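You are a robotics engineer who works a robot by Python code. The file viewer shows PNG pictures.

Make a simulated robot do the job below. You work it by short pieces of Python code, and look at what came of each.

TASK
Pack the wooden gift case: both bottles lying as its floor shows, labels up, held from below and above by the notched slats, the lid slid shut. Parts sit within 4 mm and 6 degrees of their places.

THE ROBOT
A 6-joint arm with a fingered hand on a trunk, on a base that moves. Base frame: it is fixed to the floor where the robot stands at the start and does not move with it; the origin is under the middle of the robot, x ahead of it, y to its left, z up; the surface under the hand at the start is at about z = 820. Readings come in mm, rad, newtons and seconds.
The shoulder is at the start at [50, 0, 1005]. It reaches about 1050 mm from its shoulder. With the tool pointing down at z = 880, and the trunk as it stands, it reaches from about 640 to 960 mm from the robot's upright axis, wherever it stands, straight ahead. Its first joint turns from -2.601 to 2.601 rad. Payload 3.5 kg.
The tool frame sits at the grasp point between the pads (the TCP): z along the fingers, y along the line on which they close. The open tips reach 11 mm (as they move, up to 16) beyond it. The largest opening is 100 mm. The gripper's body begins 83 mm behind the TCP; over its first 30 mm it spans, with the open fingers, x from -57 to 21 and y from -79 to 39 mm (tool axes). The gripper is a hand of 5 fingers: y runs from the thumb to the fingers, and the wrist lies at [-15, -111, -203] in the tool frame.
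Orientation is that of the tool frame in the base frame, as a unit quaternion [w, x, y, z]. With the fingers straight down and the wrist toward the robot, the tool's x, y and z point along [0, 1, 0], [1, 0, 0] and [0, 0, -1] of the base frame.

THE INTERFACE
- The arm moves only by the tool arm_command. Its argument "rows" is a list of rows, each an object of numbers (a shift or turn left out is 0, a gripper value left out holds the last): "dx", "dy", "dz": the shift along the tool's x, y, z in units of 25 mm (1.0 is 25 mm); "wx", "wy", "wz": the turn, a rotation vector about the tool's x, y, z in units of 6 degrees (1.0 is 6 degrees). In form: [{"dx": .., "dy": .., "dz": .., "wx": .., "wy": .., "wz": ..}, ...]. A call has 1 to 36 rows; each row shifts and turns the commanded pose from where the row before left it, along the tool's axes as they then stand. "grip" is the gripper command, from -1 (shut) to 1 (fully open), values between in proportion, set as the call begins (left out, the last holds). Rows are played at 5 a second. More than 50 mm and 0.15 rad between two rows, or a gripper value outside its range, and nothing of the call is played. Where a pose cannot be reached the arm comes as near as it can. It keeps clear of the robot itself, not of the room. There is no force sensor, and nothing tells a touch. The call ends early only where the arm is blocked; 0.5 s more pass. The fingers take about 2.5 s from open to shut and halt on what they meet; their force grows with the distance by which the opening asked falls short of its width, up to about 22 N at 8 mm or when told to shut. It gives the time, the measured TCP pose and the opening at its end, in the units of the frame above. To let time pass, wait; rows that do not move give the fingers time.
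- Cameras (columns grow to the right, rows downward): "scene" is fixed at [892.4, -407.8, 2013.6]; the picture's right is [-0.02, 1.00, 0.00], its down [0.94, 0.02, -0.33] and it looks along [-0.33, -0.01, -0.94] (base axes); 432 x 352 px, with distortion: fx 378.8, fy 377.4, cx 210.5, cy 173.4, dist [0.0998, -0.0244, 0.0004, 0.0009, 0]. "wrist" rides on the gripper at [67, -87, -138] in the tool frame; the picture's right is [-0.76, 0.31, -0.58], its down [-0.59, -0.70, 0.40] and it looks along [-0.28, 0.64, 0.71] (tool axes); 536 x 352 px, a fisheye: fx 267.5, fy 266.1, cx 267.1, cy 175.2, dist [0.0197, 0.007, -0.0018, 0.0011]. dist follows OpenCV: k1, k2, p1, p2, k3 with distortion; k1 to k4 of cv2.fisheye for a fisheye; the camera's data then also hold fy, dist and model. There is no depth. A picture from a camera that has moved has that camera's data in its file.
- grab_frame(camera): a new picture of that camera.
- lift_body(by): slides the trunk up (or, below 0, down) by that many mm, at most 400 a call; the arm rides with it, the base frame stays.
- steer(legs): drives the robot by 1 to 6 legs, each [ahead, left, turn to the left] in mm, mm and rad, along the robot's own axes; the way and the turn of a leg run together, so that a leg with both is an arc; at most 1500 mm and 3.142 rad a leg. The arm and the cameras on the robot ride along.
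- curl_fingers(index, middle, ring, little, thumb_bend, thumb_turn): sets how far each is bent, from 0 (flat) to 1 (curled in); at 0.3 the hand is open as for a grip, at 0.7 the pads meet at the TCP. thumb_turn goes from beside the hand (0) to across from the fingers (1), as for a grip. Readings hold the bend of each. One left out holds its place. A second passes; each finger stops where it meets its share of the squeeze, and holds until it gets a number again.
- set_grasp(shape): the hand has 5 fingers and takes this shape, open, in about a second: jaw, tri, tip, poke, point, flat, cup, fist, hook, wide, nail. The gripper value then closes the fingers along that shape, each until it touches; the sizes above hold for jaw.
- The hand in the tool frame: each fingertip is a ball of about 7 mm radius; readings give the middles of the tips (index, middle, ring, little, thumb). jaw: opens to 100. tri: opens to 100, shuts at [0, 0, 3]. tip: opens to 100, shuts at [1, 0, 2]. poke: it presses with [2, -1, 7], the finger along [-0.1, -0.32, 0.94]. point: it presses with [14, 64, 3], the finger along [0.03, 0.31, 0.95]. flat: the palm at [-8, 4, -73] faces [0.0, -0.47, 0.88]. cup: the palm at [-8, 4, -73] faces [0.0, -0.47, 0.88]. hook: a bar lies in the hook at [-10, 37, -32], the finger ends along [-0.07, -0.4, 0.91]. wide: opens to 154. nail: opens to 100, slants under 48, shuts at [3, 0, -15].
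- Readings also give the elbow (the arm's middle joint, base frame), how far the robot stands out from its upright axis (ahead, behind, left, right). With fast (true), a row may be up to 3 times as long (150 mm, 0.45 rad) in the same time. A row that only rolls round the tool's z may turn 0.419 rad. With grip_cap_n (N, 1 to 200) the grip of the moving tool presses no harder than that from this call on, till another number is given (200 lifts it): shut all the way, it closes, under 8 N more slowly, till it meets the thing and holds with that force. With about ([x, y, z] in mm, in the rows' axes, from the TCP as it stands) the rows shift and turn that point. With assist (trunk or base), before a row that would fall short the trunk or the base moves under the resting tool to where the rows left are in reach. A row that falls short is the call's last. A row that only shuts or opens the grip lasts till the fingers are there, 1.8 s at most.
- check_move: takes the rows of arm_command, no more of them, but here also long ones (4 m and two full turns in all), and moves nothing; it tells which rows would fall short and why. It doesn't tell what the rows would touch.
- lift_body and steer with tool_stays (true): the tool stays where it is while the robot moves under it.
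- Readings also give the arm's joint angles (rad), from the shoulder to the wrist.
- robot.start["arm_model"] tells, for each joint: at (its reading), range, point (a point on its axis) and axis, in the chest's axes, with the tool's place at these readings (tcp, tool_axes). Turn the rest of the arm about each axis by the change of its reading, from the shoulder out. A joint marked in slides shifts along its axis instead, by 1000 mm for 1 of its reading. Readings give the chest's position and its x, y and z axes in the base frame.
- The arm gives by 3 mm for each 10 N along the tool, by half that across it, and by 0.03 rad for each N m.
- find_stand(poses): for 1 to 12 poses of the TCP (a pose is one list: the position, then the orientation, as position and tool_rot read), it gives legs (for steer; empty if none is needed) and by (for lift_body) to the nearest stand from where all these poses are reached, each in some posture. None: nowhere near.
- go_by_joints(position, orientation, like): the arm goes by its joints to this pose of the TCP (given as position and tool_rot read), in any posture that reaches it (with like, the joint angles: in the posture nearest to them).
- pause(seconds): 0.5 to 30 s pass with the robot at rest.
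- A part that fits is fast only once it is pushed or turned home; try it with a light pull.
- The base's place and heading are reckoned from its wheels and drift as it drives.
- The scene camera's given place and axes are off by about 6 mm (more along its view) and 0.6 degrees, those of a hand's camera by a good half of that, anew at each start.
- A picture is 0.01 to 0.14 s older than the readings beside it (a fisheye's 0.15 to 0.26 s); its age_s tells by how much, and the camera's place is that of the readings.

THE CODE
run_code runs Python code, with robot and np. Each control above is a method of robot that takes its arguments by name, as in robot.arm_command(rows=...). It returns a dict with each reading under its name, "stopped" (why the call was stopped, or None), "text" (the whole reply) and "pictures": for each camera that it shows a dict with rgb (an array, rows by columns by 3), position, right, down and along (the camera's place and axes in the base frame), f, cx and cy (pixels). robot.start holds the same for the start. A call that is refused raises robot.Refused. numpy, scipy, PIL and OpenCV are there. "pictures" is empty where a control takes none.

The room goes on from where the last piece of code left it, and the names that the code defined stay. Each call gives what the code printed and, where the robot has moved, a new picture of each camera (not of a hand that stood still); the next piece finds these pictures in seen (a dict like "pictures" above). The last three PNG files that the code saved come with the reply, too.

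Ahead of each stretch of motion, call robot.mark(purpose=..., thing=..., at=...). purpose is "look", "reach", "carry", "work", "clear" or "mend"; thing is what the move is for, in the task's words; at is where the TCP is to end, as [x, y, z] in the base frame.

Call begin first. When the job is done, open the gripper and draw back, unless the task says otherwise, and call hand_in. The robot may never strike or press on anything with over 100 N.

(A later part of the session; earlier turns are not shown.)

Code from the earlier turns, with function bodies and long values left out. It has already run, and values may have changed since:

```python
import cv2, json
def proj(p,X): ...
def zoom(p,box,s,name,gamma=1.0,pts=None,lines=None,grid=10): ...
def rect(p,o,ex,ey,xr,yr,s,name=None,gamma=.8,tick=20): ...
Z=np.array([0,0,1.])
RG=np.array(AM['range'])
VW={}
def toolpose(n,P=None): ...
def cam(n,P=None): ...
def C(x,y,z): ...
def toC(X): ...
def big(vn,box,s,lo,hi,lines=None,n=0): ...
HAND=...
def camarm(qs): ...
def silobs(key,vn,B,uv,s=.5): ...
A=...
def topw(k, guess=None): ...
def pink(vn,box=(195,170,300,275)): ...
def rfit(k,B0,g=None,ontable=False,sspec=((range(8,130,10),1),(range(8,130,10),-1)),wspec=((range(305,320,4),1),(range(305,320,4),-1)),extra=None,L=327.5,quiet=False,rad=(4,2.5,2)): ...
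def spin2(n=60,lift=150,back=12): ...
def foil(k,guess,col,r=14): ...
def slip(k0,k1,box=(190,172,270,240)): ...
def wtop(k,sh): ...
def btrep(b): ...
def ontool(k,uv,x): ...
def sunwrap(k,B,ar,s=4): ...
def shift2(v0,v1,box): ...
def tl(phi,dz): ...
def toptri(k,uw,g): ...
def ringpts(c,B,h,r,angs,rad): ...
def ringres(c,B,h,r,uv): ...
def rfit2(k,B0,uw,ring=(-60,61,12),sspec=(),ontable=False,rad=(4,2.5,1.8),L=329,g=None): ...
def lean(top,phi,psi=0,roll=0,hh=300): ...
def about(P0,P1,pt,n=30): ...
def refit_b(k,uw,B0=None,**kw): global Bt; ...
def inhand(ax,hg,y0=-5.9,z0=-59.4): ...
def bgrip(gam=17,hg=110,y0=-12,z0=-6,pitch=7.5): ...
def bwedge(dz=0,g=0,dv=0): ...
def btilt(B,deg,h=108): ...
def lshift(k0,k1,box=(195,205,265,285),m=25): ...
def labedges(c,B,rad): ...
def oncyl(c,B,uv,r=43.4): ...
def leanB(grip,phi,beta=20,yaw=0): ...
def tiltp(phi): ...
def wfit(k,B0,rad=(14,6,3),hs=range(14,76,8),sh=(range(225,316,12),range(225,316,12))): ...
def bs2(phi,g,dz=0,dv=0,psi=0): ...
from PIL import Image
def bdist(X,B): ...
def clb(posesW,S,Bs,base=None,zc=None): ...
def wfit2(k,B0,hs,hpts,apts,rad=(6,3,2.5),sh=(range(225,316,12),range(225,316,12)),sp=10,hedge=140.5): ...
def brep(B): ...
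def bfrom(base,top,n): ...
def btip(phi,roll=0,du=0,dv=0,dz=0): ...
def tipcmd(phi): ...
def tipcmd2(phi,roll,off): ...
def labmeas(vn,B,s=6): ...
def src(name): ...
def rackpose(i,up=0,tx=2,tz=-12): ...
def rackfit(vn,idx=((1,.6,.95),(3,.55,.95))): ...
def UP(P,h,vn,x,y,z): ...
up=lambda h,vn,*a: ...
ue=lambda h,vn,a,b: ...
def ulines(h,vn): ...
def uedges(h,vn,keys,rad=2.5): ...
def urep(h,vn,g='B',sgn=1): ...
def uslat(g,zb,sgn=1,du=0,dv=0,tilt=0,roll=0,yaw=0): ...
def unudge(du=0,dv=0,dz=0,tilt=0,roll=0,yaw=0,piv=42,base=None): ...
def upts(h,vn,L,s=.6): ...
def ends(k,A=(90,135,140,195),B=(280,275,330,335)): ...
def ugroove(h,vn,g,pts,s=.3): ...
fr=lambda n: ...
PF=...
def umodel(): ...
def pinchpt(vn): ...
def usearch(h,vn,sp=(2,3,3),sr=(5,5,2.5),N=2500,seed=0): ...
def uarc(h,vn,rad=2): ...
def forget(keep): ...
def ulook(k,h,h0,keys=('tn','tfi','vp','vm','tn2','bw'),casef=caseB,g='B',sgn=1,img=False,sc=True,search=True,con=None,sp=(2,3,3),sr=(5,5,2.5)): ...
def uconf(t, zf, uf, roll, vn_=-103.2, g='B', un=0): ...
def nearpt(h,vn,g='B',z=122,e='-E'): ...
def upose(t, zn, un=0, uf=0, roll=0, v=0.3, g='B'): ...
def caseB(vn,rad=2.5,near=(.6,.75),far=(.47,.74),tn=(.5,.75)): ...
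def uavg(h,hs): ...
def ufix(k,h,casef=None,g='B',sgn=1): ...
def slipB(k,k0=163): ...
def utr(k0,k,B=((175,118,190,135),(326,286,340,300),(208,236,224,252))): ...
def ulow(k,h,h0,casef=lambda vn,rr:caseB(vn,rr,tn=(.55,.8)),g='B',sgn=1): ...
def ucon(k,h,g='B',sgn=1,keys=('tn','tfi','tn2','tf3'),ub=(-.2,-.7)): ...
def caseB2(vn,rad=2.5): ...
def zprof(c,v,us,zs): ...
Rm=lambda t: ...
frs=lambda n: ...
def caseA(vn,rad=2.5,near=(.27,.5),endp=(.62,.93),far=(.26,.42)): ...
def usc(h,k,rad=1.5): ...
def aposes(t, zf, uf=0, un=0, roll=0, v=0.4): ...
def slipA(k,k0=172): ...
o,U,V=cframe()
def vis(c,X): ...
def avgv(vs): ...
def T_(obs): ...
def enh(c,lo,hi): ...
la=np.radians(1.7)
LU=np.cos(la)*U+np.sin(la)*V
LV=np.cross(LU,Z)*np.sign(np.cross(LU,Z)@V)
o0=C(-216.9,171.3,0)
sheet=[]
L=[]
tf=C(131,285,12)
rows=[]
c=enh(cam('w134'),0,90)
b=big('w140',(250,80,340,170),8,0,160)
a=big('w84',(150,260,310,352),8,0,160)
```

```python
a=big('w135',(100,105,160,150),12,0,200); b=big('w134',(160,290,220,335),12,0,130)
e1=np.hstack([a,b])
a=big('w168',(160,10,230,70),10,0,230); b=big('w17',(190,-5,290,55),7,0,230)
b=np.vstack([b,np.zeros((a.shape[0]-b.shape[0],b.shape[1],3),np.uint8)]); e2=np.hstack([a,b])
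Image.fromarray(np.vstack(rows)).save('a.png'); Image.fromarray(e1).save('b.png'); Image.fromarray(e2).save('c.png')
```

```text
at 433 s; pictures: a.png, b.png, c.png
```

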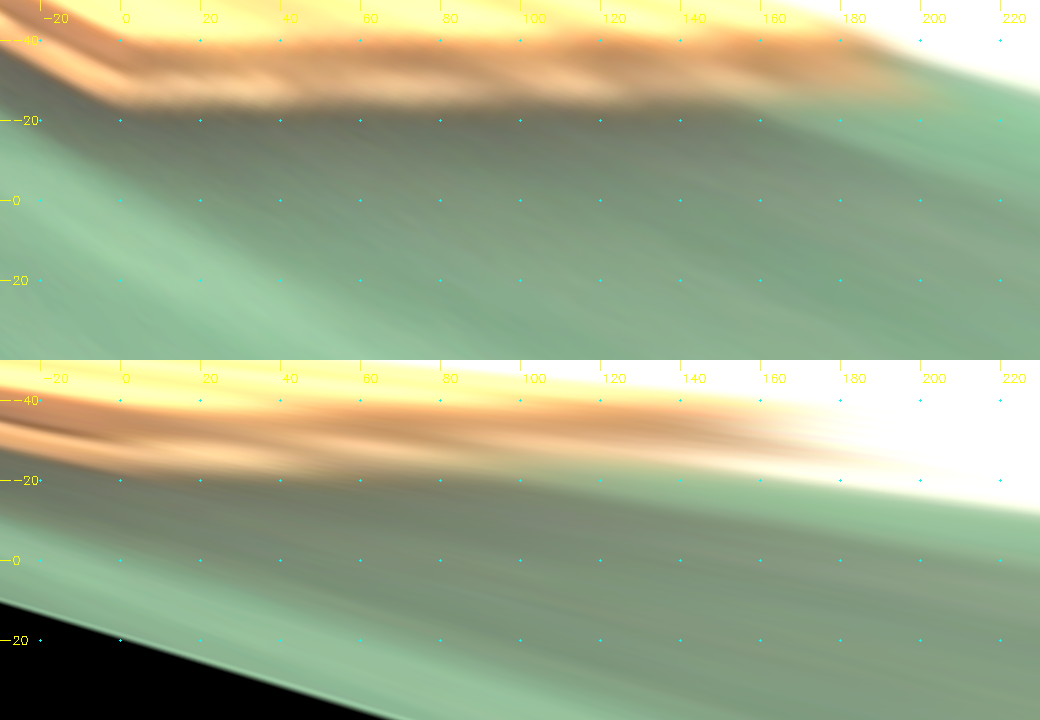

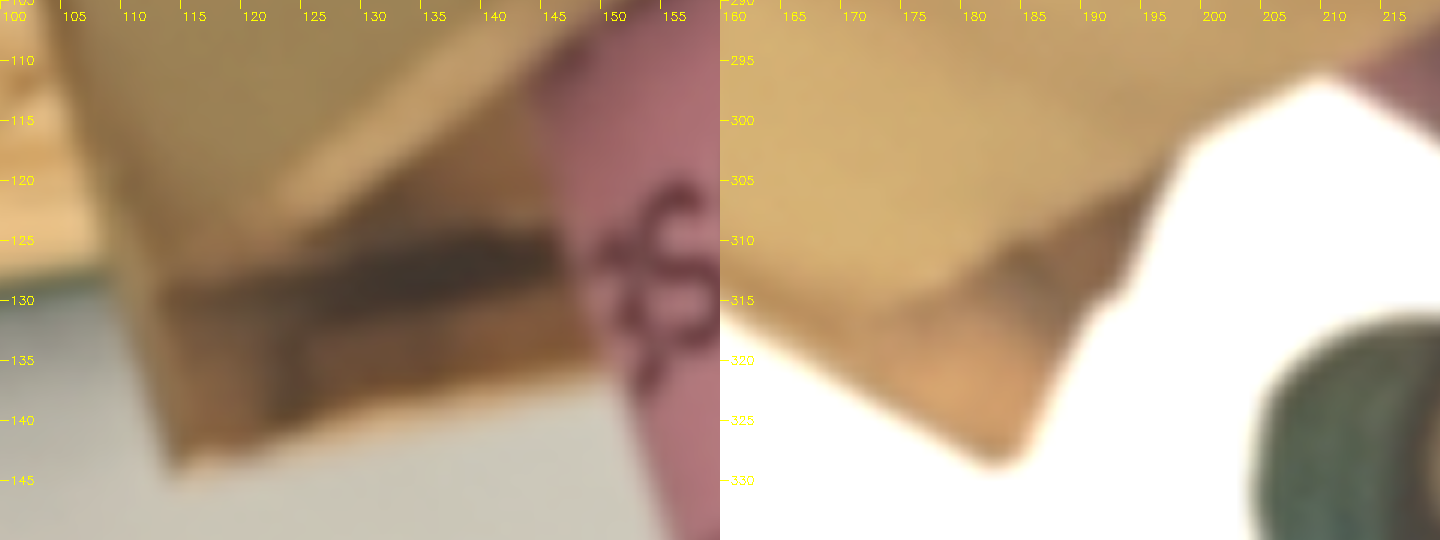

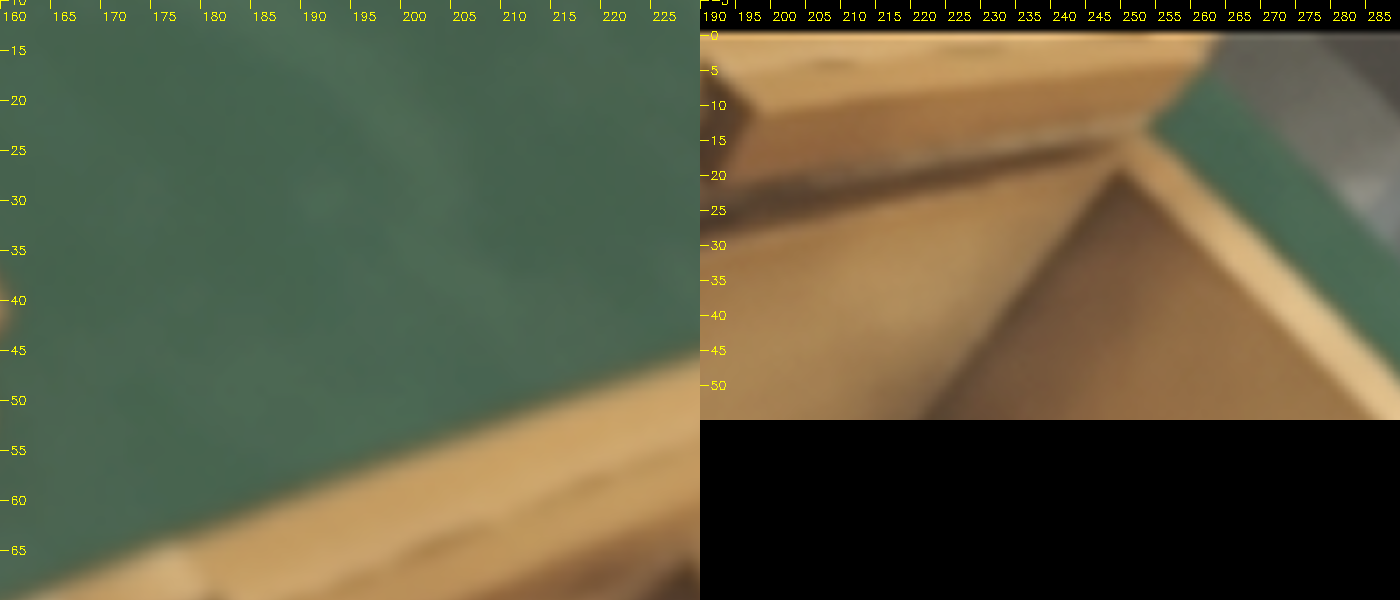

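```python
def tile(ims,n):
    h=max(i.shape[0] for i in ims); w=max(i.shape[1] for i in ims)
    ims=[np.pad(i,((0,h-i.shape[0]),(0,w-i.shape[1]),(0,0))) for i in ims]
    while len(ims)%n: ims.append(np.zeros_like(ims[0]))
    return np.vstack([np.hstack(ims[i:i+n]) for i in range(0,len(ims),n)])
def lab(im,t): im=im.copy(); cv2.putText(im,t,(im.shape[1]-110,im.shape[0]-8),0,.5,(0,255,255),1); return im
ims=[]
for vn in ('w135','w134','w131','w130','w17','w168'):
    for vv in (99.7,104.3):
        c=enh(cam(vn),0,190 if vn not in('w134','w131') else 130); ims.append(lab(rect(c,C(0,vv,0),U,-Z,(-195,-135),(-135,-98),7,gamma=.8,tick=10),'%s %.0f'%(vn,vv)))
Image.fromarray(tile(ims,4)).save('a.png')
ims=[]
for vn in ('w154','w145','w7','w168','w62','w67','w130','w136'):
    c=enh(cam(vn),0,220); ims.append(lab(rect(c,C(0,0,125),U,-V,(-200,-140),(-125,-80),7,gamma=.8,tick=10),vn))
Image.fromarray(tile(ims,4)).save('b.png')
```

```text
at 433 s; pictures: a.png, b.png
```

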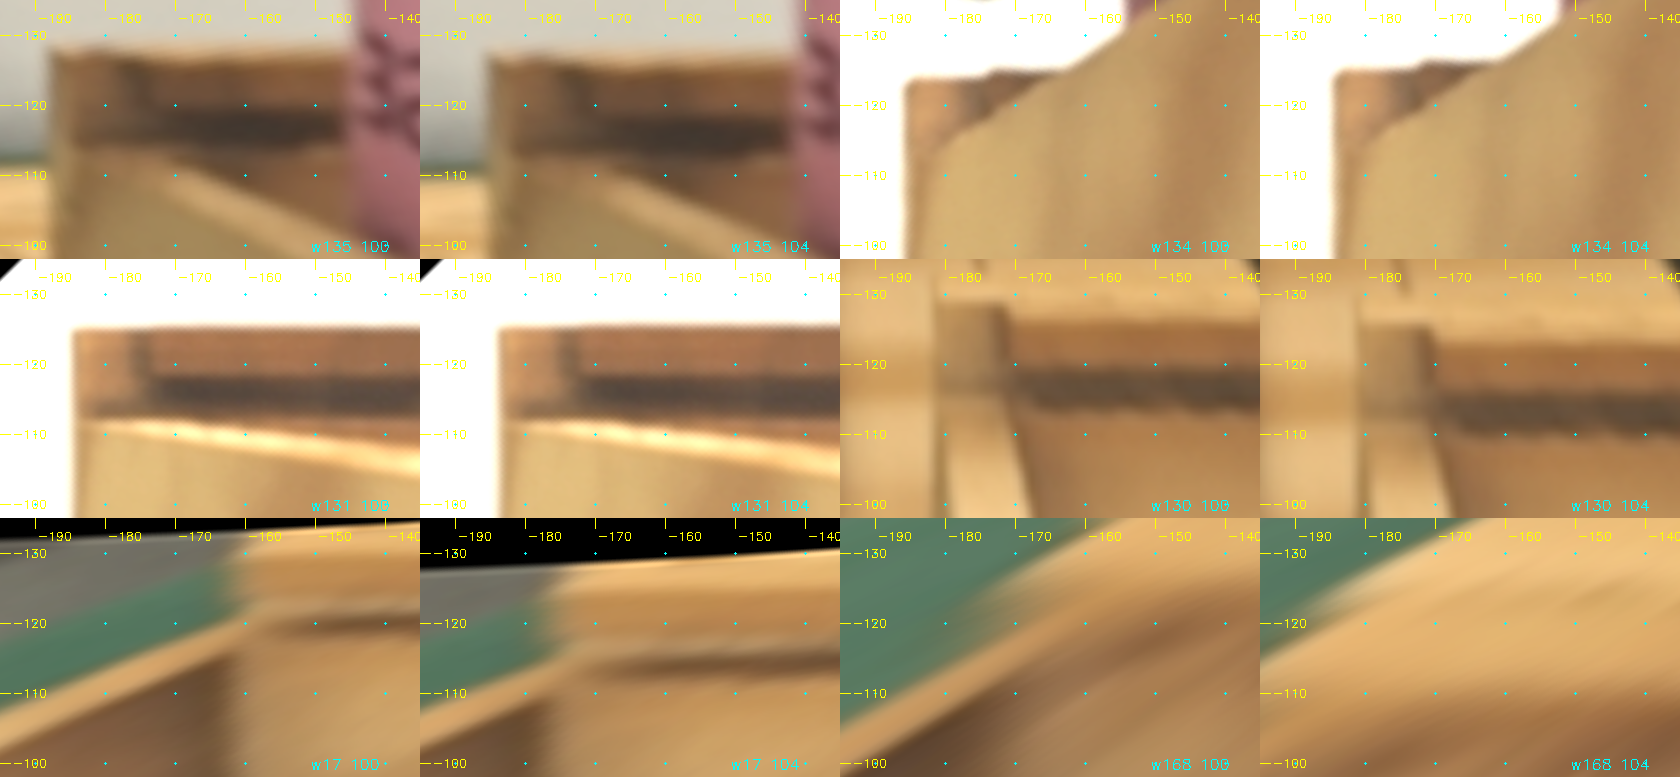

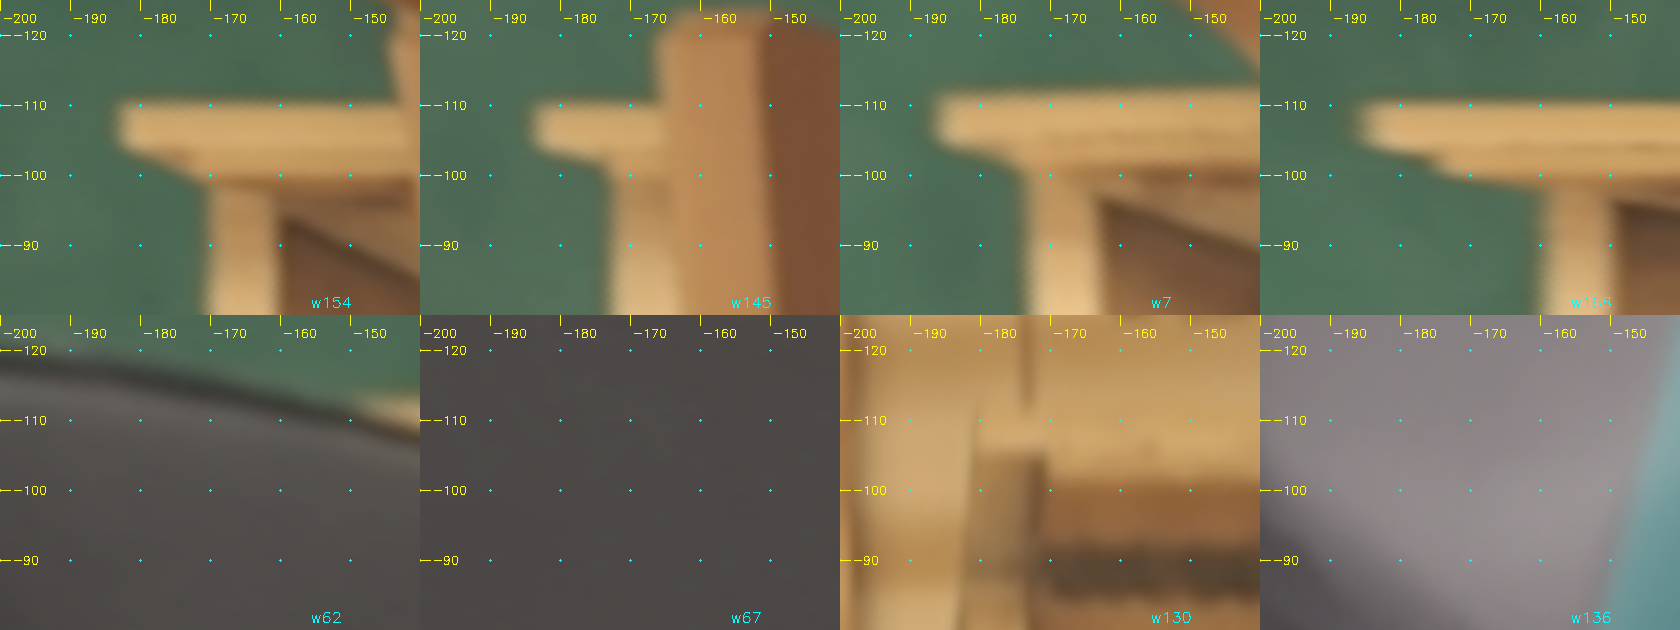

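```python
import linecache,re,types
fn=[k for k,v in globals().items() if isinstance(v,types.FunctionType)]
print(fn)
hits=[]
for k,v in linecache.cache.items():
    if k.startswith('code') and len(v)==4:
        t=''.join(v[2])
        if re.search(r'MCP|mcp|knuck|phal|PIP|def fing|def thumb|def hand',t): hits.append(k)
print(hits)
```

```text
['up', 'least_squares', 'camR', 'proj', 'ray', 'onz', 'tri', 'avg', 'zoom', 'frame', 'rect', 'q2R', 'R2q', 'fk', 'Rz', 'Rv', 'ik', 'margin', 'Rdown', 'path', 'torows', 'upd', 'simul', 'play', 'go', 'unwrap', 'corr', 'rings', 'snap', 'map_coordinates', 'gaussian_filter1d', 'par', 'addview', 'g3', 'rv', 'stT', 'toolpose', 'cam', 'opt', 'oedge', 'resid', 'solve', 'show', 'findedge', 'F', 'SL', 'pl', 'tab', 'fn', 'tipfn', 'slat_lines', 'gv', 'se', 'sv', 'st_', 'pe', 'sx', 'held', 'HP', 'hp', 'he', 'held_lines', 'rack_edges', 'held_edges', '_sx', 'CP', 'cpn', 'ce', 'case_lines', 'cframe', 'C', 'toC', 'boxd', 'clear', 'slat_sph', 'tool_for', 'far', 'near', 'endp', 'endm', 'fari', 'neari', 'endpi', 'endmi', 'ed', 'contact', 'usecmd', 'gedge', 'report', 'objpose', 'servo', 'newview', 'rigid', 'B_edges', 'freeview', 'cmd_for', 'track', 'follow', 'drop', 'ends', 'end_target', 'CPn', 'newcase', 'ca', 'scene_case', 'slat_at', 'dark', 'dk', 'off', 'rackR', 'cmd_to', 'relocate', 'chk', 'leg_to', 'resync', 'newstation', 'W2O', 'O2W', 'hscene', 'A_edges', '_play', 'tie', 'hedges', 'oncircle', 'wcmd', 'f', 'fr', 'enh', 'ingroove', 'fitA', 'near_target', 'far_target', 'slip_cmd', 'gaussian_filter', 'fitA2', 'autoA', 'fitcase', 'slipchk', 'refit', 'nudge', 'big', 'slip', 'fitlow', 'bfinal', 'bstand', 'bgrip', 'comp', 'inv', 'allik', 'src', 'fkb', 'ikb', 'retime', 'jdense', 'bsph', 'carry_path', 'show_b', 'sil', 'axdist', 'bpt', 'bunwrap', 'hp_', 'bmove',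 'fitlabel', 'topobs', 'foil', 'brep', 'brings', 'mk', 'fitview', 'scene_sil', 'bcase', 'ex', 'bservo', 'seated', 'labshow', 'ngrip', 'swing', 'bswing', 'GG', 'maximum_filter1d', 'bsw', 'stand', 'camarm', 'spin', 'chk2', 'tipobs', 'silobs', 'toptri', 'topw', 'pink', 'rfit', 'wtop', 'spin2', 'btrep', 'ontool', 'sunwrap', 'shift2', 'tl', 'ringpts', 'ringres', 'rfit2', 'bfrom', 'lean', 'about', 'refit_b', 'inhand', 'bwedge', 'btilt', 'lshift', 'labedges', 'oncyl', 'wfit', 'tiltp', 'leanB', 'bs2', 'bdist', 'clb', 'wfit2', 'btip', 'tipcmd', 'tipcmd2', 'labmeas', 'rackpose', 'rackfit', 'uslat', 'Rm', 'UP', 'ue', 'ulines', 'uedges', 'caseB', 'urep', 'ulook', 'unudge', 'upts', 'usc', 'ugroove', 'minimize', 'umodel', 'pinchpt', 'usearch', 'uarc', 'forget', 'uconf', 'nearpt', 'upose', 'T_', 'uavg', 'ufix', 'slipB', 'utr', 'ulow', 'ucon', 'caseB2', 'zprof', 'frs', 'caseA', 'aposes', 'slipA', 'vis', 'avgv', 'tile', 'lab']
['code179', 'code332']
at 433 s; pictures: none, as the robot has not moved
```

```python
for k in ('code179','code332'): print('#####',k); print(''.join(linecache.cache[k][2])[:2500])
for n in ['ik','ikb','fkb','allik','margin','simul','camarm','clear','stand','leg_to','newstation','W2O','O2W','wcmd','retime','jdense','path','_play','go','upd','resync','usecmd','addview','toolpose','snap','rigid','Rdown']:
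    try: print(src(n))
    except Exception as e: print(n,e)
print(PF)
print(robot.start['arm_model'])
```

```text
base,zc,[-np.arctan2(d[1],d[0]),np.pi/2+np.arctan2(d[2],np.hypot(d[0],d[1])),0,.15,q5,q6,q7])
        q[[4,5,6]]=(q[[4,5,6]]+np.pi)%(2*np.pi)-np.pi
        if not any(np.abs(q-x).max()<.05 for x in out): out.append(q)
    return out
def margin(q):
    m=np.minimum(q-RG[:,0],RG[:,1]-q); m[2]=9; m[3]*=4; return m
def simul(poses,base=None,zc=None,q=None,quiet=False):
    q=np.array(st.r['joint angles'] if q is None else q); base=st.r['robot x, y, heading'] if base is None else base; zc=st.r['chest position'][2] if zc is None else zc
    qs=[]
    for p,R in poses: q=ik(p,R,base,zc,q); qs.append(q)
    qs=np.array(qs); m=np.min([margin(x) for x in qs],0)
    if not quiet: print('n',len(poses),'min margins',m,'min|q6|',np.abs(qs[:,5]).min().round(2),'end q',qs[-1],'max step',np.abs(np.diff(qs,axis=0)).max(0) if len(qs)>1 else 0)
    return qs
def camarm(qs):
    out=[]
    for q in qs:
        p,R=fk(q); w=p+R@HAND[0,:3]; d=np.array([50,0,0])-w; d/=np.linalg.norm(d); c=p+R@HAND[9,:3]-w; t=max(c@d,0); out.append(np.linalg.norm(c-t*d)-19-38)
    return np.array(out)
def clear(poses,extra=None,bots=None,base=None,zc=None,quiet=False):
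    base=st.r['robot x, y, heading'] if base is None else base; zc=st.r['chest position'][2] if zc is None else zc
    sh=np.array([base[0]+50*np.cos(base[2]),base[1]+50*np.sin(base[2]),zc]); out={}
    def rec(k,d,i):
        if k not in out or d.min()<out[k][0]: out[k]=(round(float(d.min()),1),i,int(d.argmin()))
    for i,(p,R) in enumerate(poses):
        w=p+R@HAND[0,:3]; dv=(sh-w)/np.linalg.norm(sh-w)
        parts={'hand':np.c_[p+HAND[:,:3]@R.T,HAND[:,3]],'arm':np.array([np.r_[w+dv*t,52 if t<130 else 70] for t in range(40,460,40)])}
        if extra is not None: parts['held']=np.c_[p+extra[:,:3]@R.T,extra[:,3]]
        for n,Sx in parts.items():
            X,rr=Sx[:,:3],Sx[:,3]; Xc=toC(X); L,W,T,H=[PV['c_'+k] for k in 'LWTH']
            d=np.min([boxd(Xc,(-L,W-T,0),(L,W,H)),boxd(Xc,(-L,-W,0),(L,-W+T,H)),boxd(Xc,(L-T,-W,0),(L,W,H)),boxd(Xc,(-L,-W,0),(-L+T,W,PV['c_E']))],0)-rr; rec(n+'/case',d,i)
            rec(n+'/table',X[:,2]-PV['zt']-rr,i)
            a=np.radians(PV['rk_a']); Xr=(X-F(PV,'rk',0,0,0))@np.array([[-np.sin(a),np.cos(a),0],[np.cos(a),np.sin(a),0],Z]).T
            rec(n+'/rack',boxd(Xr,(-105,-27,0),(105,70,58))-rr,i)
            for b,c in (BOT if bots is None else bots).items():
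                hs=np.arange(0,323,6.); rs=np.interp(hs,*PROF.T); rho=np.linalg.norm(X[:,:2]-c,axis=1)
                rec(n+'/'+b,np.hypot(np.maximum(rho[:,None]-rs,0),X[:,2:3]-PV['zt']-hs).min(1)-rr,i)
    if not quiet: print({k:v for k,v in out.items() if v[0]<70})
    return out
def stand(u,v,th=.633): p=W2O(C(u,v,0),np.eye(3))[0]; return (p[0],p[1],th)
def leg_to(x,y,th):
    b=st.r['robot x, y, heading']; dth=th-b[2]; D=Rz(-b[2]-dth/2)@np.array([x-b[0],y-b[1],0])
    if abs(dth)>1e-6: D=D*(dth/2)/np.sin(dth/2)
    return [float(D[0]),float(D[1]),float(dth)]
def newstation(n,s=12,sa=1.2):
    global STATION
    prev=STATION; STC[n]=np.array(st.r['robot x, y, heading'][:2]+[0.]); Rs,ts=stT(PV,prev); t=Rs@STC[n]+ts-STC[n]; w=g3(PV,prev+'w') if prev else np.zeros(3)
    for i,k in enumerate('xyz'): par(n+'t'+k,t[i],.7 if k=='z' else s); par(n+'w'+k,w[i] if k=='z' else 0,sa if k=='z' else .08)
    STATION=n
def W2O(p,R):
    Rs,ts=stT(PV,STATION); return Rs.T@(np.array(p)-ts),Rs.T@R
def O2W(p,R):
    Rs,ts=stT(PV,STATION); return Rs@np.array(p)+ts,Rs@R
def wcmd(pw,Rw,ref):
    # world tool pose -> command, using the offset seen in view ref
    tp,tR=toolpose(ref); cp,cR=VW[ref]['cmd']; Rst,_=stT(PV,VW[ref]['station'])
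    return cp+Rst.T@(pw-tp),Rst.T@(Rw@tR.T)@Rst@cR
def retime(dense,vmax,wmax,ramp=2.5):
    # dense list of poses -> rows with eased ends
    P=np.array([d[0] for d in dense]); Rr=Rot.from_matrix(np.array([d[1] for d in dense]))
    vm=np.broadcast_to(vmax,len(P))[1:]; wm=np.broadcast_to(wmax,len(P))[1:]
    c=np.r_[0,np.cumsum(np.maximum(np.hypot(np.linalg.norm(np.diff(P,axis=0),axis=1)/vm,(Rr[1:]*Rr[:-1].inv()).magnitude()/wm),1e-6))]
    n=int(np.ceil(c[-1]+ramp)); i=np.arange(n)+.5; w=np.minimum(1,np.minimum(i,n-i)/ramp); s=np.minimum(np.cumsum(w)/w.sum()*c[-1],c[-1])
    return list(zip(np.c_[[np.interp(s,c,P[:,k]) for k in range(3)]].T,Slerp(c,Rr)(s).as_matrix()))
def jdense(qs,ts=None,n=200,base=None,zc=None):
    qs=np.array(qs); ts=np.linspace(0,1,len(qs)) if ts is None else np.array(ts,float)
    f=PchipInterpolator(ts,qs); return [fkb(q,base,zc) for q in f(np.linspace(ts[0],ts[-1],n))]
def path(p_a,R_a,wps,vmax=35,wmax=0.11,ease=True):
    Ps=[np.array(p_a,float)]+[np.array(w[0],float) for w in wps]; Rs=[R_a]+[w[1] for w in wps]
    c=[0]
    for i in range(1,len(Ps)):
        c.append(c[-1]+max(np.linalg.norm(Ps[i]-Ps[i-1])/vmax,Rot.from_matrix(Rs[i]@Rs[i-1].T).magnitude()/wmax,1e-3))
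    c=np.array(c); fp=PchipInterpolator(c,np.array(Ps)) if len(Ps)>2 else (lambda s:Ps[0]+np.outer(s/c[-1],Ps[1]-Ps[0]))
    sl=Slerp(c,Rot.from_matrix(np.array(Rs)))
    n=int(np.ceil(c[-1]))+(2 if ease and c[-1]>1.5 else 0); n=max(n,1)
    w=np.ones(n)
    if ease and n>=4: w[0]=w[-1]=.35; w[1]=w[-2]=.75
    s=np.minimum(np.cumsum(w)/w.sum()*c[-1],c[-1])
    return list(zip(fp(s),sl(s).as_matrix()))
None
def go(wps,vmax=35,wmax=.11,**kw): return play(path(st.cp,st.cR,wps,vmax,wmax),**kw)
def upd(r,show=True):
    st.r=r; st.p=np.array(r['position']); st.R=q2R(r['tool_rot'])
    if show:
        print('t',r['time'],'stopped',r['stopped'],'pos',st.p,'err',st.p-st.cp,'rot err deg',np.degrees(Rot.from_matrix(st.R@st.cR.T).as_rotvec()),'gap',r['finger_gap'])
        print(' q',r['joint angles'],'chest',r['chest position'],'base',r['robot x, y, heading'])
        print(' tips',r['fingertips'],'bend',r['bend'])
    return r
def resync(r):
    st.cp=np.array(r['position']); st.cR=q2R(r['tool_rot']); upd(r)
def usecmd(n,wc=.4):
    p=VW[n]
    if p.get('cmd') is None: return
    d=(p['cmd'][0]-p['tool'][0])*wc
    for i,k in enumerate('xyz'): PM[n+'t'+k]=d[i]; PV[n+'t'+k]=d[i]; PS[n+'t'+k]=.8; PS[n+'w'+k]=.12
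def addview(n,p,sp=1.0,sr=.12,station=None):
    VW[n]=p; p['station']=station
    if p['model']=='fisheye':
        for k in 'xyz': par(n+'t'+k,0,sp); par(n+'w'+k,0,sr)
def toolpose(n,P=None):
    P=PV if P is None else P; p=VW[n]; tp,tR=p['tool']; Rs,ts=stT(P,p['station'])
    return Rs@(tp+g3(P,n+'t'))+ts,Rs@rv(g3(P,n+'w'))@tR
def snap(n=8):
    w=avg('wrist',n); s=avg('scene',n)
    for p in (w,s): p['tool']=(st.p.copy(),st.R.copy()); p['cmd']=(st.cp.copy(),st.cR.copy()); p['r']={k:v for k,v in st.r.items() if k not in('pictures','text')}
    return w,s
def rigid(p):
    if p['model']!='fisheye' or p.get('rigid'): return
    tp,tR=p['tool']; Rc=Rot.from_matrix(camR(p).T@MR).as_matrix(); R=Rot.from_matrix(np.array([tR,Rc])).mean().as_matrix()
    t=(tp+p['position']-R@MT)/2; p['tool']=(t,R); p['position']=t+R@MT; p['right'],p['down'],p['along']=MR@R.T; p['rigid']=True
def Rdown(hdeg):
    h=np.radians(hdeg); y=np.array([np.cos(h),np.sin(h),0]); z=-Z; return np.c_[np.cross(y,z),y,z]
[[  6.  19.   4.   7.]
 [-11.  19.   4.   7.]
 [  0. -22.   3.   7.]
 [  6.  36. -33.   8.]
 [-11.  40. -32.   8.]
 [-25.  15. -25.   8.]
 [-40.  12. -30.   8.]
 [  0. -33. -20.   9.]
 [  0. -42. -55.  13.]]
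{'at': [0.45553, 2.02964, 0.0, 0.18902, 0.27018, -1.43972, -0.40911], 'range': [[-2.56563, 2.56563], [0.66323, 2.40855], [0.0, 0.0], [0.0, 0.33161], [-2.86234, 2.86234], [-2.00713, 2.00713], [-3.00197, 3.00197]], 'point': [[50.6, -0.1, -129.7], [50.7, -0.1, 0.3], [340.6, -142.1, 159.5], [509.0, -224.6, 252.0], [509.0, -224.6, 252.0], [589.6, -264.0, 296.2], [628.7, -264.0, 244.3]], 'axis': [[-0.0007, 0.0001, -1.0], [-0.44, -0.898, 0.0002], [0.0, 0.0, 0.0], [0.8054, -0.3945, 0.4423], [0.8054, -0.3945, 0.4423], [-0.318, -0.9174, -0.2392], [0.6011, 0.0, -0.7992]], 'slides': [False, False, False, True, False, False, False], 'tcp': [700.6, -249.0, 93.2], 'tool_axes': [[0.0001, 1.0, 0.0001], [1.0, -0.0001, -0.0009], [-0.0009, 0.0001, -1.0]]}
at 433 s; pictures: none, as the robot has not moved
```

```python
for n in ['fk','ik','ikb','fkb','allik']:
    try: print(src(n)[:1500])
    except Exception as e: print(n,e)
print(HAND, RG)
D=[]
for vn,p in VW.items():
    if vn[0]=='w' and 'r' in p:
        r_=p['r']; D.append((vn,np.array(r_['bend']),np.array(r_['fingertips'])))
for f_,nm in enumerate(['index','middle','ring','little']):
    A=np.array([[d[1][f_],*d[2][f_]] for d in D]); out=[]
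    for b in np.arange(0,1.01,.05):
        m=np.abs(A[:,0]-b)<.025
        if m.any(): out.append((round(A[m,0].mean(),3),int(m.sum()),A[m,1:].mean(0).round(1).tolist(),A[m,1:].std(0).round(1).tolist()))
    print(nm); [print('  ',o_) for o_ in out]
A=np.array([[d[1][4],d[1][5],*d[2][4]] for d in D]); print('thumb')
for tt in np.arange(0,1.01,.1):
  for b in np.arange(0,1.01,.05):
    m=(np.abs(A[:,0]-b)<.025)&(np.abs(A[:,1]-tt)<.05)
    if m.any(): print('  ',A[m,:2].mean(0).round(2),m.sum(),A[m,2:].mean(0).round(1),A[m,2:].std(0).round(1))
```

```text
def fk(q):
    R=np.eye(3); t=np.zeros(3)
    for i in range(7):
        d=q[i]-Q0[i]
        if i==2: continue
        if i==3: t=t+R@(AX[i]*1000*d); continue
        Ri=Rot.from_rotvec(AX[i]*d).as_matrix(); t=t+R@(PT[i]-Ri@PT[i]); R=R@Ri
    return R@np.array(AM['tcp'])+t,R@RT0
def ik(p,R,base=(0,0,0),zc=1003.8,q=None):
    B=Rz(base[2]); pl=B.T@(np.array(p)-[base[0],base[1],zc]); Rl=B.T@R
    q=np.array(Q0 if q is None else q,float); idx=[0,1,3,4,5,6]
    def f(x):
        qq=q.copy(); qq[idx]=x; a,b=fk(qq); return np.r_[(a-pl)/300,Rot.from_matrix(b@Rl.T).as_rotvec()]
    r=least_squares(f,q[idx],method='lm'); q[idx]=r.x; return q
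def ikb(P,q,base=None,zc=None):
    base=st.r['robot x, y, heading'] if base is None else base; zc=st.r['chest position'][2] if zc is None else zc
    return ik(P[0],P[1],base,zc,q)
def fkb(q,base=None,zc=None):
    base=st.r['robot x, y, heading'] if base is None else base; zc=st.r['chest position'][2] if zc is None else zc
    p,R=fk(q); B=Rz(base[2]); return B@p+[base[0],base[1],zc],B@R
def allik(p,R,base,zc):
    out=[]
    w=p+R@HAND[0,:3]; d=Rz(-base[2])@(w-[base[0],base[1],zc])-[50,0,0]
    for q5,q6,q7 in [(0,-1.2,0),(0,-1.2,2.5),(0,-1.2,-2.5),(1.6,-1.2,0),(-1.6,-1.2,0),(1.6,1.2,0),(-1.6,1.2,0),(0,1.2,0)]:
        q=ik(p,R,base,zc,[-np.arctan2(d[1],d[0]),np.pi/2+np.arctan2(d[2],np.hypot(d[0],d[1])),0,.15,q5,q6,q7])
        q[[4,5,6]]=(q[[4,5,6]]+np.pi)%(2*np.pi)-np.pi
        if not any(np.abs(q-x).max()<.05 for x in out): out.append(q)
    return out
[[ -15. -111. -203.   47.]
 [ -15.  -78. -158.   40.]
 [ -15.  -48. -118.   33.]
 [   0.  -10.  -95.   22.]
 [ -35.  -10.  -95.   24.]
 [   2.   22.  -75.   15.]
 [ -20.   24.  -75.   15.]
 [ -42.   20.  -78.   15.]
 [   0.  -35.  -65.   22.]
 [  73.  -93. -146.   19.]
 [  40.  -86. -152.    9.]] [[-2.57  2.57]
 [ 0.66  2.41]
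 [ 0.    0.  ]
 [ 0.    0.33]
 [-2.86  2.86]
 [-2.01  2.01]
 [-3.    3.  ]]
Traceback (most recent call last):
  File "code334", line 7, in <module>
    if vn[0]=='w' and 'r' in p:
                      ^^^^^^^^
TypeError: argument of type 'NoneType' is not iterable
at 433 s; pictures: none, as the robot has not moved
```

```python
D=[]
for vn,p in VW.items():
    if vn[0]=='w' and p is not None and 'r' in p:
        r_=p['r']; D.append((vn,np.array(r_['bend']),np.array(r_['fingertips'])))
print(len(D), robot.start['bend'],robot.start['fingertips'])
for f_,nm in enumerate(['index','middle','ring','little']):
    A=np.array([[d[1][f_],*d[2][f_]] for d in D]); out=[]
    for b in np.arange(0,1.01,.05):
        m=np.abs(A[:,0]-b)<.025
        if m.any(): out.append((float(round(A[m,0].mean(),3)),int(m.sum()),A[m,1:].mean(0).round(1).tolist(),A[m,1:].std(0).round(1).tolist()))
    print(nm); [print('  ',o_) for o_ in out]
A=np.array([[d[1][4],d[1][5],*d[2][4]] for d in D]); print('thumb')
for tt in np.arange(0,1.01,.1):
  for b in np.arange(0,1.01,.05):
    m=(np.abs(A[:,0]-b)<.025)&(np.abs(A[:,1]-tt)<.05)
    if m.any(): print('  ',A[m,:2].mean(0).round(2),m.sum(),A[m,2:].mean(0).round(1),A[m,2:].std(0).round(1))
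```

```text
183 [0.3, 0.3, 0.3, 0.3, 0.3, 0.98] [[5.6, 55.2, 0.2], [-10.7, 56.4, 4.1], [-27.8, 57.4, 0.5], [-42.9, 53.1, -20.9], [0.2, -58.3, 2.8]]
index
   (0.115, 2, [5.5, 81.4, -18.9], [0.3, 0.3, 0.9])
   (0.13, 1, [5.8, 80.1, -18.6], [0.0, 0.0, 0.0])
   (0.245, 2, [5.6, 65.1, -6.8], [0.2, 1.0, 0.4])
   (0.3, 4, [5.8, 56.6, -0.7], [0.1, 1.6, 0.7])
   (0.344, 9, [7.1, 51.1, 1.5], [0.9, 1.0, 0.3])
   (0.41, 20, [7.2, 43.6, 3.2], [1.9, 0.7, 0.2])
   (0.441, 20, [6.7, 39.2, 3.8], [1.2, 1.3, 0.5])
   (0.503, 7, [7.3, 29.5, 4.9], [0.7, 1.0, 0.6])
   (0.552, 19, [7.4, 23.0, 4.8], [1.6, 2.0, 0.6])
   (0.599, 14, [7.1, 19.6, 3.9], [1.5, 1.0, 0.5])
   (0.666, 31, [6.5, 12.1, 3.2], [1.2, 0.9, 0.7])
   (0.694, 45, [6.8, 9.3, 2.3], [1.0, 1.8, 0.7])
   (0.8, 1, [4.6, -9.7, -8.8], [0.0, 0.0, 0.0])
   (0.91, 1, [3.6, -17.4, -27.4], [0.0, 0.0, 0.0])
   (0.943, 7, [4.3, -18.2, -34.2], [0.6, 0.4, 0.5])
middle
   (0.147, 3, [-10.7, 81.5, -15.1], [0.2, 1.6, 1.1])
   (0.245, 2, [-11.1, 67.2, -2.5], [0.1, 1.2, 0.3])
   (0.3, 4, [-10.9, 57.7, 3.2], [0.3, 1.2, 1.0])
   (0.36, 3, [-11.3, 49.7, 4.0], [0.3, 1.5, 0.4])
   (0.397, 14, [-10.3, 44.7, 4.1], [0.8, 2.2, 0.4])
   (0.447, 31, [-11.2, 38.2, 5.2], [0.6, 2.1, 1.0])
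   (0.498, 4, [-11.3, 31.4, 5.6], [0.5, 1.4, 1.0])
   (0.551, 13, [-11.4, 24.0, 6.0], [0.6, 1.9, 1.4])
   (0.594, 21, [-10.9, 20.0, 4.3], [1.0, 1.2, 0.7])
   (0.659, 35, [-12.2, 10.4, 5.0], [1.0, 1.0, 0.8])
   (0.69, 42, [-11.1, 8.3, 3.5], [1.2, 1.2, 1.6])
   (0.84, 2, [-10.2, -12.0, -16.2], [0.2, 0.5, 0.5])
   (0.901, 9, [-10.0, -19.3, -26.7], [0.4, 0.6, 0.8])
ring
   (0.1, 1, [-26.5, 84.5, -20.3], [0.0, 0.0, 0.0])
   (0.155, 2, [-29.8, 78.1, -14.1], [0.6, 0.8, 0.7])
   (0.23, 2, [-26.8, 68.2, -5.6], [0.4, 0.1, 0.9])
   (0.3, 4, [-28.2, 57.4, 0.0], [0.4, 2.6, 0.6])
   (0.35, 3, [-27.3, 50.5, 0.0], [0.4, 1.2, 0.8])
   (0.395, 13, [-26.8, 45.6, 0.1], [1.0, 2.4, 0.8])
   (0.448, 27, [-28.1, 38.5, 1.4], [0.9, 1.3, 1.2])
   (0.48, 2, [-28.1, 35.0, 1.6], [0.6, 0.3, 0.7])
   (0.548, 13, [-29.0, 25.9, 0.5], [1.5, 1.9, 2.0])
   (0.587, 10, [-29.8, 21.8, 0.0], [1.0, 0.9, 0.6])
   (0.67, 1, [-28.8, 14.2, -3.4], [0.0, 0.0, 0.0])
   (0.69, 3, [-27.3, 10.8, -2.4], [1.1, 1.4, 1.8])
   (0.74, 1, [-27.1, 2.2, -6.5], [0.0, 0.0, 0.0])
   (0.843, 11, [-24.3, -17.3, -18.7], [0.9, 1.8, 1.8])
   (0.91, 1, [-22.7, -23.9, -32.0], [0.0, 0.0, 0.0])
   (0.94, 3, [-22.9, -16.5, -40.9], [0.5, 0.2, 0.3])
   (0.993, 86, [-23.0, -21.5, -50.1], [0.5, 0.9, 2.0])
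little
   (0.01, 2, [-47.4, 73.6, -40.2], [1.0, 1.6, 3.3])
   (0.1, 1, [-48.4, 68.2, -31.7], [0.0, 0.0, 0.0])
   (0.165, 2, [-43.5, 63.8, -27.4], [0.7, 0.1, 0.2])
   (0.27, 2, [-43.2, 56.1, -22.2], [0.0, 0.0, 0.0])
   (0.29, 2, [-43.7, 55.3, -22.3], [0.0, 0.0, 0.0])
   (0.353, 7, [-44.2, 49.4, -18.7], [1.8, 1.5, 0.4])
   (0.403, 6, [-42.9, 44.9, -16.0], [0.6, 1.4, 0.9])
   (0.458, 25, [-44.0, 38.5, -13.9], [1.5, 1.5, 0.8])
   (0.498, 6, [-42.5, 35.2, -13.4], [0.6, 1.8, 1.0])
   (0.554, 5, [-44.8, 27.2, -11.3], [2.1, 3.3, 0.8])
   (0.597, 18, [-48.2, 19.3, -11.0], [3.5, 1.6, 0.5])
   (0.633, 7, [-44.1, 16.0, -10.7], [0.8, 0.8, 0.5])
   (0.707, 3, [-39.4, 13.4, -16.3], [3.5, 0.2, 3.4])
   (0.73, 1, [-40.9, 6.6, -12.8], [0.0, 0.0, 0.0])
   (0.89, 1, [-32.6, -18.1, -34.4], [0.0, 0.0, 0.0])
   (0.957, 3, [-33.7, -15.6, -47.8], [0.0, 0.0, 0.0])
   (1.0, 92, [-32.6, -19.2, -56.4], [0.6, 0.7, 2.2])
thumb
   [0.31 0.93] 5 [ 10.8 -57.3   2.3] [3.  0.7 0.5]
   [0.34 0.91] 2 [ 15.5 -57.5   1.8] [0.6 0.2 0.2]
   [0. 1.] 6 [ -0.7 -76.2  -7. ] [0.7 8.1 5.5]
   [0.05 0.97] 1 [  2.2 -66.1  -0.1] [0. 0. 0.]
   [0.1  0.97] 4 [  2.6 -63.4  -0. ] [0.3 0.6 0.6]
   [0.17 0.98] 2 [  0.4 -61.3   1.7] [0. 0. 0.]
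   [0.21 0.99] 3 [ -2.1 -59.1   2.2] [1.8 1.2 1.1]
   [0.24 0.99] 12 [ -2.  -57.8   3.2] [1.4 2.7 0.9]
   [0.32 0.98] 4 [  1.8 -56.6   3. ] [2.1 0.4 0.2]
   [0.37 0.99] 4 [  0.2 -48.7   2.8] [1.4 0.9 0.3]
   [0.4  0.99] 10 [  0.4 -46.5   3.3] [0.5 1.7 0.3]
   [0.44 1.  ] 16 [  2.4 -39.4   2. ] [3.9 1.9 1. ]
   [0.48 1.  ] 2 [ -8.8 -21.6  -4. ] [0. 0. 0.]
   [0.55 1.  ] 2 [  0.  -28.8   3.3] [0.4 3.2 0.7]
   [0.59 1.  ] 17 [ -1.5 -21.9   2.8] [2.6 2.1 0.9]
   [0.66 1.  ] 14 [ -0.7 -15.1   3.5] [4.1 5.  2.1]
   [0.69 1.  ] 79 [ -1.1 -11.4   3. ] [4.  6.3 1.8]
at 433 s; pictures: none, as the robot has not moved
```

```python
def toolrect(vn,x0=6,yr=(-90,110),zr=(-110,30),s=3.2,hi=150):
    c=enh(cam(vn),0,hi); tp,tR=toolpose(vn)
    im=rect(c,tp+tR[:,0]*x0,tR[:,2],tR[:,1],zr,yr,s,gamma=.75,tick=20)
    r_=VW[vn]['r']; t=np.array(r_['fingertips'])
    for k in (0,4): cv2.circle(im,(int((t[k,2]-zr[0])*s),int((t[k,1]-yr[0])*s)),int(7*s),(255,0,0),1)
    return lab(im,'%s %.2f %.2f'%(vn,r_['bend'][0],r_['bend'][4]))
sel=[]
for b in (.115,.13,.245,.3,.35,.44,.55,.6):
    cand=sorted(D,key=lambda d:abs(d[1][0]-b)); print(b,[(d[0],d[1].tolist()) for d in cand[:5]])
```

```text
0.115 [('w117', [0.12, 0.16, 0.16, 0.02, 0.0, 1.0]), ('w118', [0.11, 0.13, 0.1, 0.0, 0.0, 1.0]), ('w43', [0.13, 0.15, 0.15, 0.1, 0.01, 1.0]), ('w119', [0.24, 0.24, 0.23, 0.16, 0.0, 1.0]), ('w44', [0.25, 0.25, 0.23, 0.17, 0.0, 1.0])]
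0.13 [('w43', [0.13, 0.15, 0.15, 0.1, 0.01, 1.0]), ('w117', [0.12, 0.16, 0.16, 0.02, 0.0, 1.0]), ('w118', [0.11, 0.13, 0.1, 0.0, 0.0, 1.0]), ('w119', [0.24, 0.24, 0.23, 0.16, 0.0, 1.0]), ('w44', [0.25, 0.25, 0.23, 0.17, 0.0, 1.0])]
0.245 [('w44', [0.25, 0.25, 0.23, 0.17, 0.0, 1.0]), ('w119', [0.24, 0.24, 0.23, 0.16, 0.0, 1.0]), ('w52', [0.29, 0.29, 0.28, 0.27, 0.17, 0.98]), ('w53', [0.29, 0.29, 0.28, 0.27, 0.17, 0.98]), ('w92', [0.31, 0.31, 0.32, 0.36, 0.31, 1.0])]
0.3 [('w52', [0.29, 0.29, 0.28, 0.27, 0.17, 0.98]), ('w53', [0.29, 0.29, 0.28, 0.27, 0.17, 0.98]), ('w92', [0.31, 0.31, 0.32, 0.36, 0.31, 1.0]), ('w93', [0.31, 0.31, 0.32, 0.36, 0.31, 1.0]), ('w51', [0.33, 0.38, 0.38, 0.29, 0.37, 0.99])]
0.35 [('w45', [0.35, 0.37, 0.34, 0.33, 0.37, 0.99]), ('w47', [0.35, 0.38, 0.38, 0.37, 0.37, 0.99]), ('w48', [0.35, 0.38, 0.38, 0.4, 0.39, 0.98]), ('w46', [0.34, 0.38, 0.38, 0.35, 0.37, 0.98]), ('w49', [0.34, 0.38, 0.38, 0.35, 0.39, 0.98])]
0.44 [('w56', [0.44, 0.46, 0.48, 0.5, 0.3, 0.93]), ('w57', [0.44, 0.45, 0.44, 0.45, 0.31, 0.95]), ('w58', [0.44, 0.45, 0.45, 0.46, 0.32, 0.93]), ('w60', [0.44, 0.46, 0.45, 0.49, 0.23, 0.99]), ('w61', [0.44, 0.47, 0.46, 0.5, 0.22, 0.98])]
0.55 [('w79', [0.55, 0.56, 0.55, 0.57, 0.67, 1.0]), ('w80', [0.55, 0.56, 0.56, 0.58, 0.69, 1.0]), ('w102', [0.55, 0.55, 0.55, 0.52, 0.39, 1.0]), ('w103', [0.55, 0.55, 0.55, 0.5, 0.39, 1.0]), ('w142', [0.55, 0.6, 0.91, 1.0, 0.6, 1.0])]
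0.6 [('w95', [0.6, 0.6, 0.59, 0.59, 0.55, 1.0]), ('w98', [0.6, 0.6, 0.59, 0.59, 0.61, 1.0]), ('w99', [0.6, 0.61, 0.6, 0.59, 0.6, 1.0]), ('w153', [0.6, 0.6, 0.99, 1.0, 0.59, 1.0]), ('w154', [0.6, 0.6, 0.99, 1.0, 0.59, 1.0])]
at 433 s; pictures: none, as the robot has not moved
```

```python
print(VW['w0'].keys(), 'r' in VW['w0'], 'r' in VW['w1'])
if 'r' not in VW['w1']: VW['w1']['r']={k:robot.start[k] for k in ('bend','fingertips')}
ims=[toolrect(v) for v in ('w43','w44','w1','w92','w69','w142')]
Image.fromarray(tile(ims,3)).save('a.png')
ims=[lab(zoom(enh(cam(v),0,150),(180,90,480,340),1.8,'tmp2.png',.75,grid=50),v) for v in ('w43','w44','w1','w92','w69','w184')]
Image.fromarray(tile(ims,3)).save('b.png')
```

```text
dict_keys(['position', 'right', 'down', 'along', 'f', 'cx', 'cy', 'fy', 'dist', 'model', 'age_s', 'rgb', 'read', 'tool', 'station', 'rigid']) False False
at 433 s; pictures: a.png, tmp2.png, b.png
```

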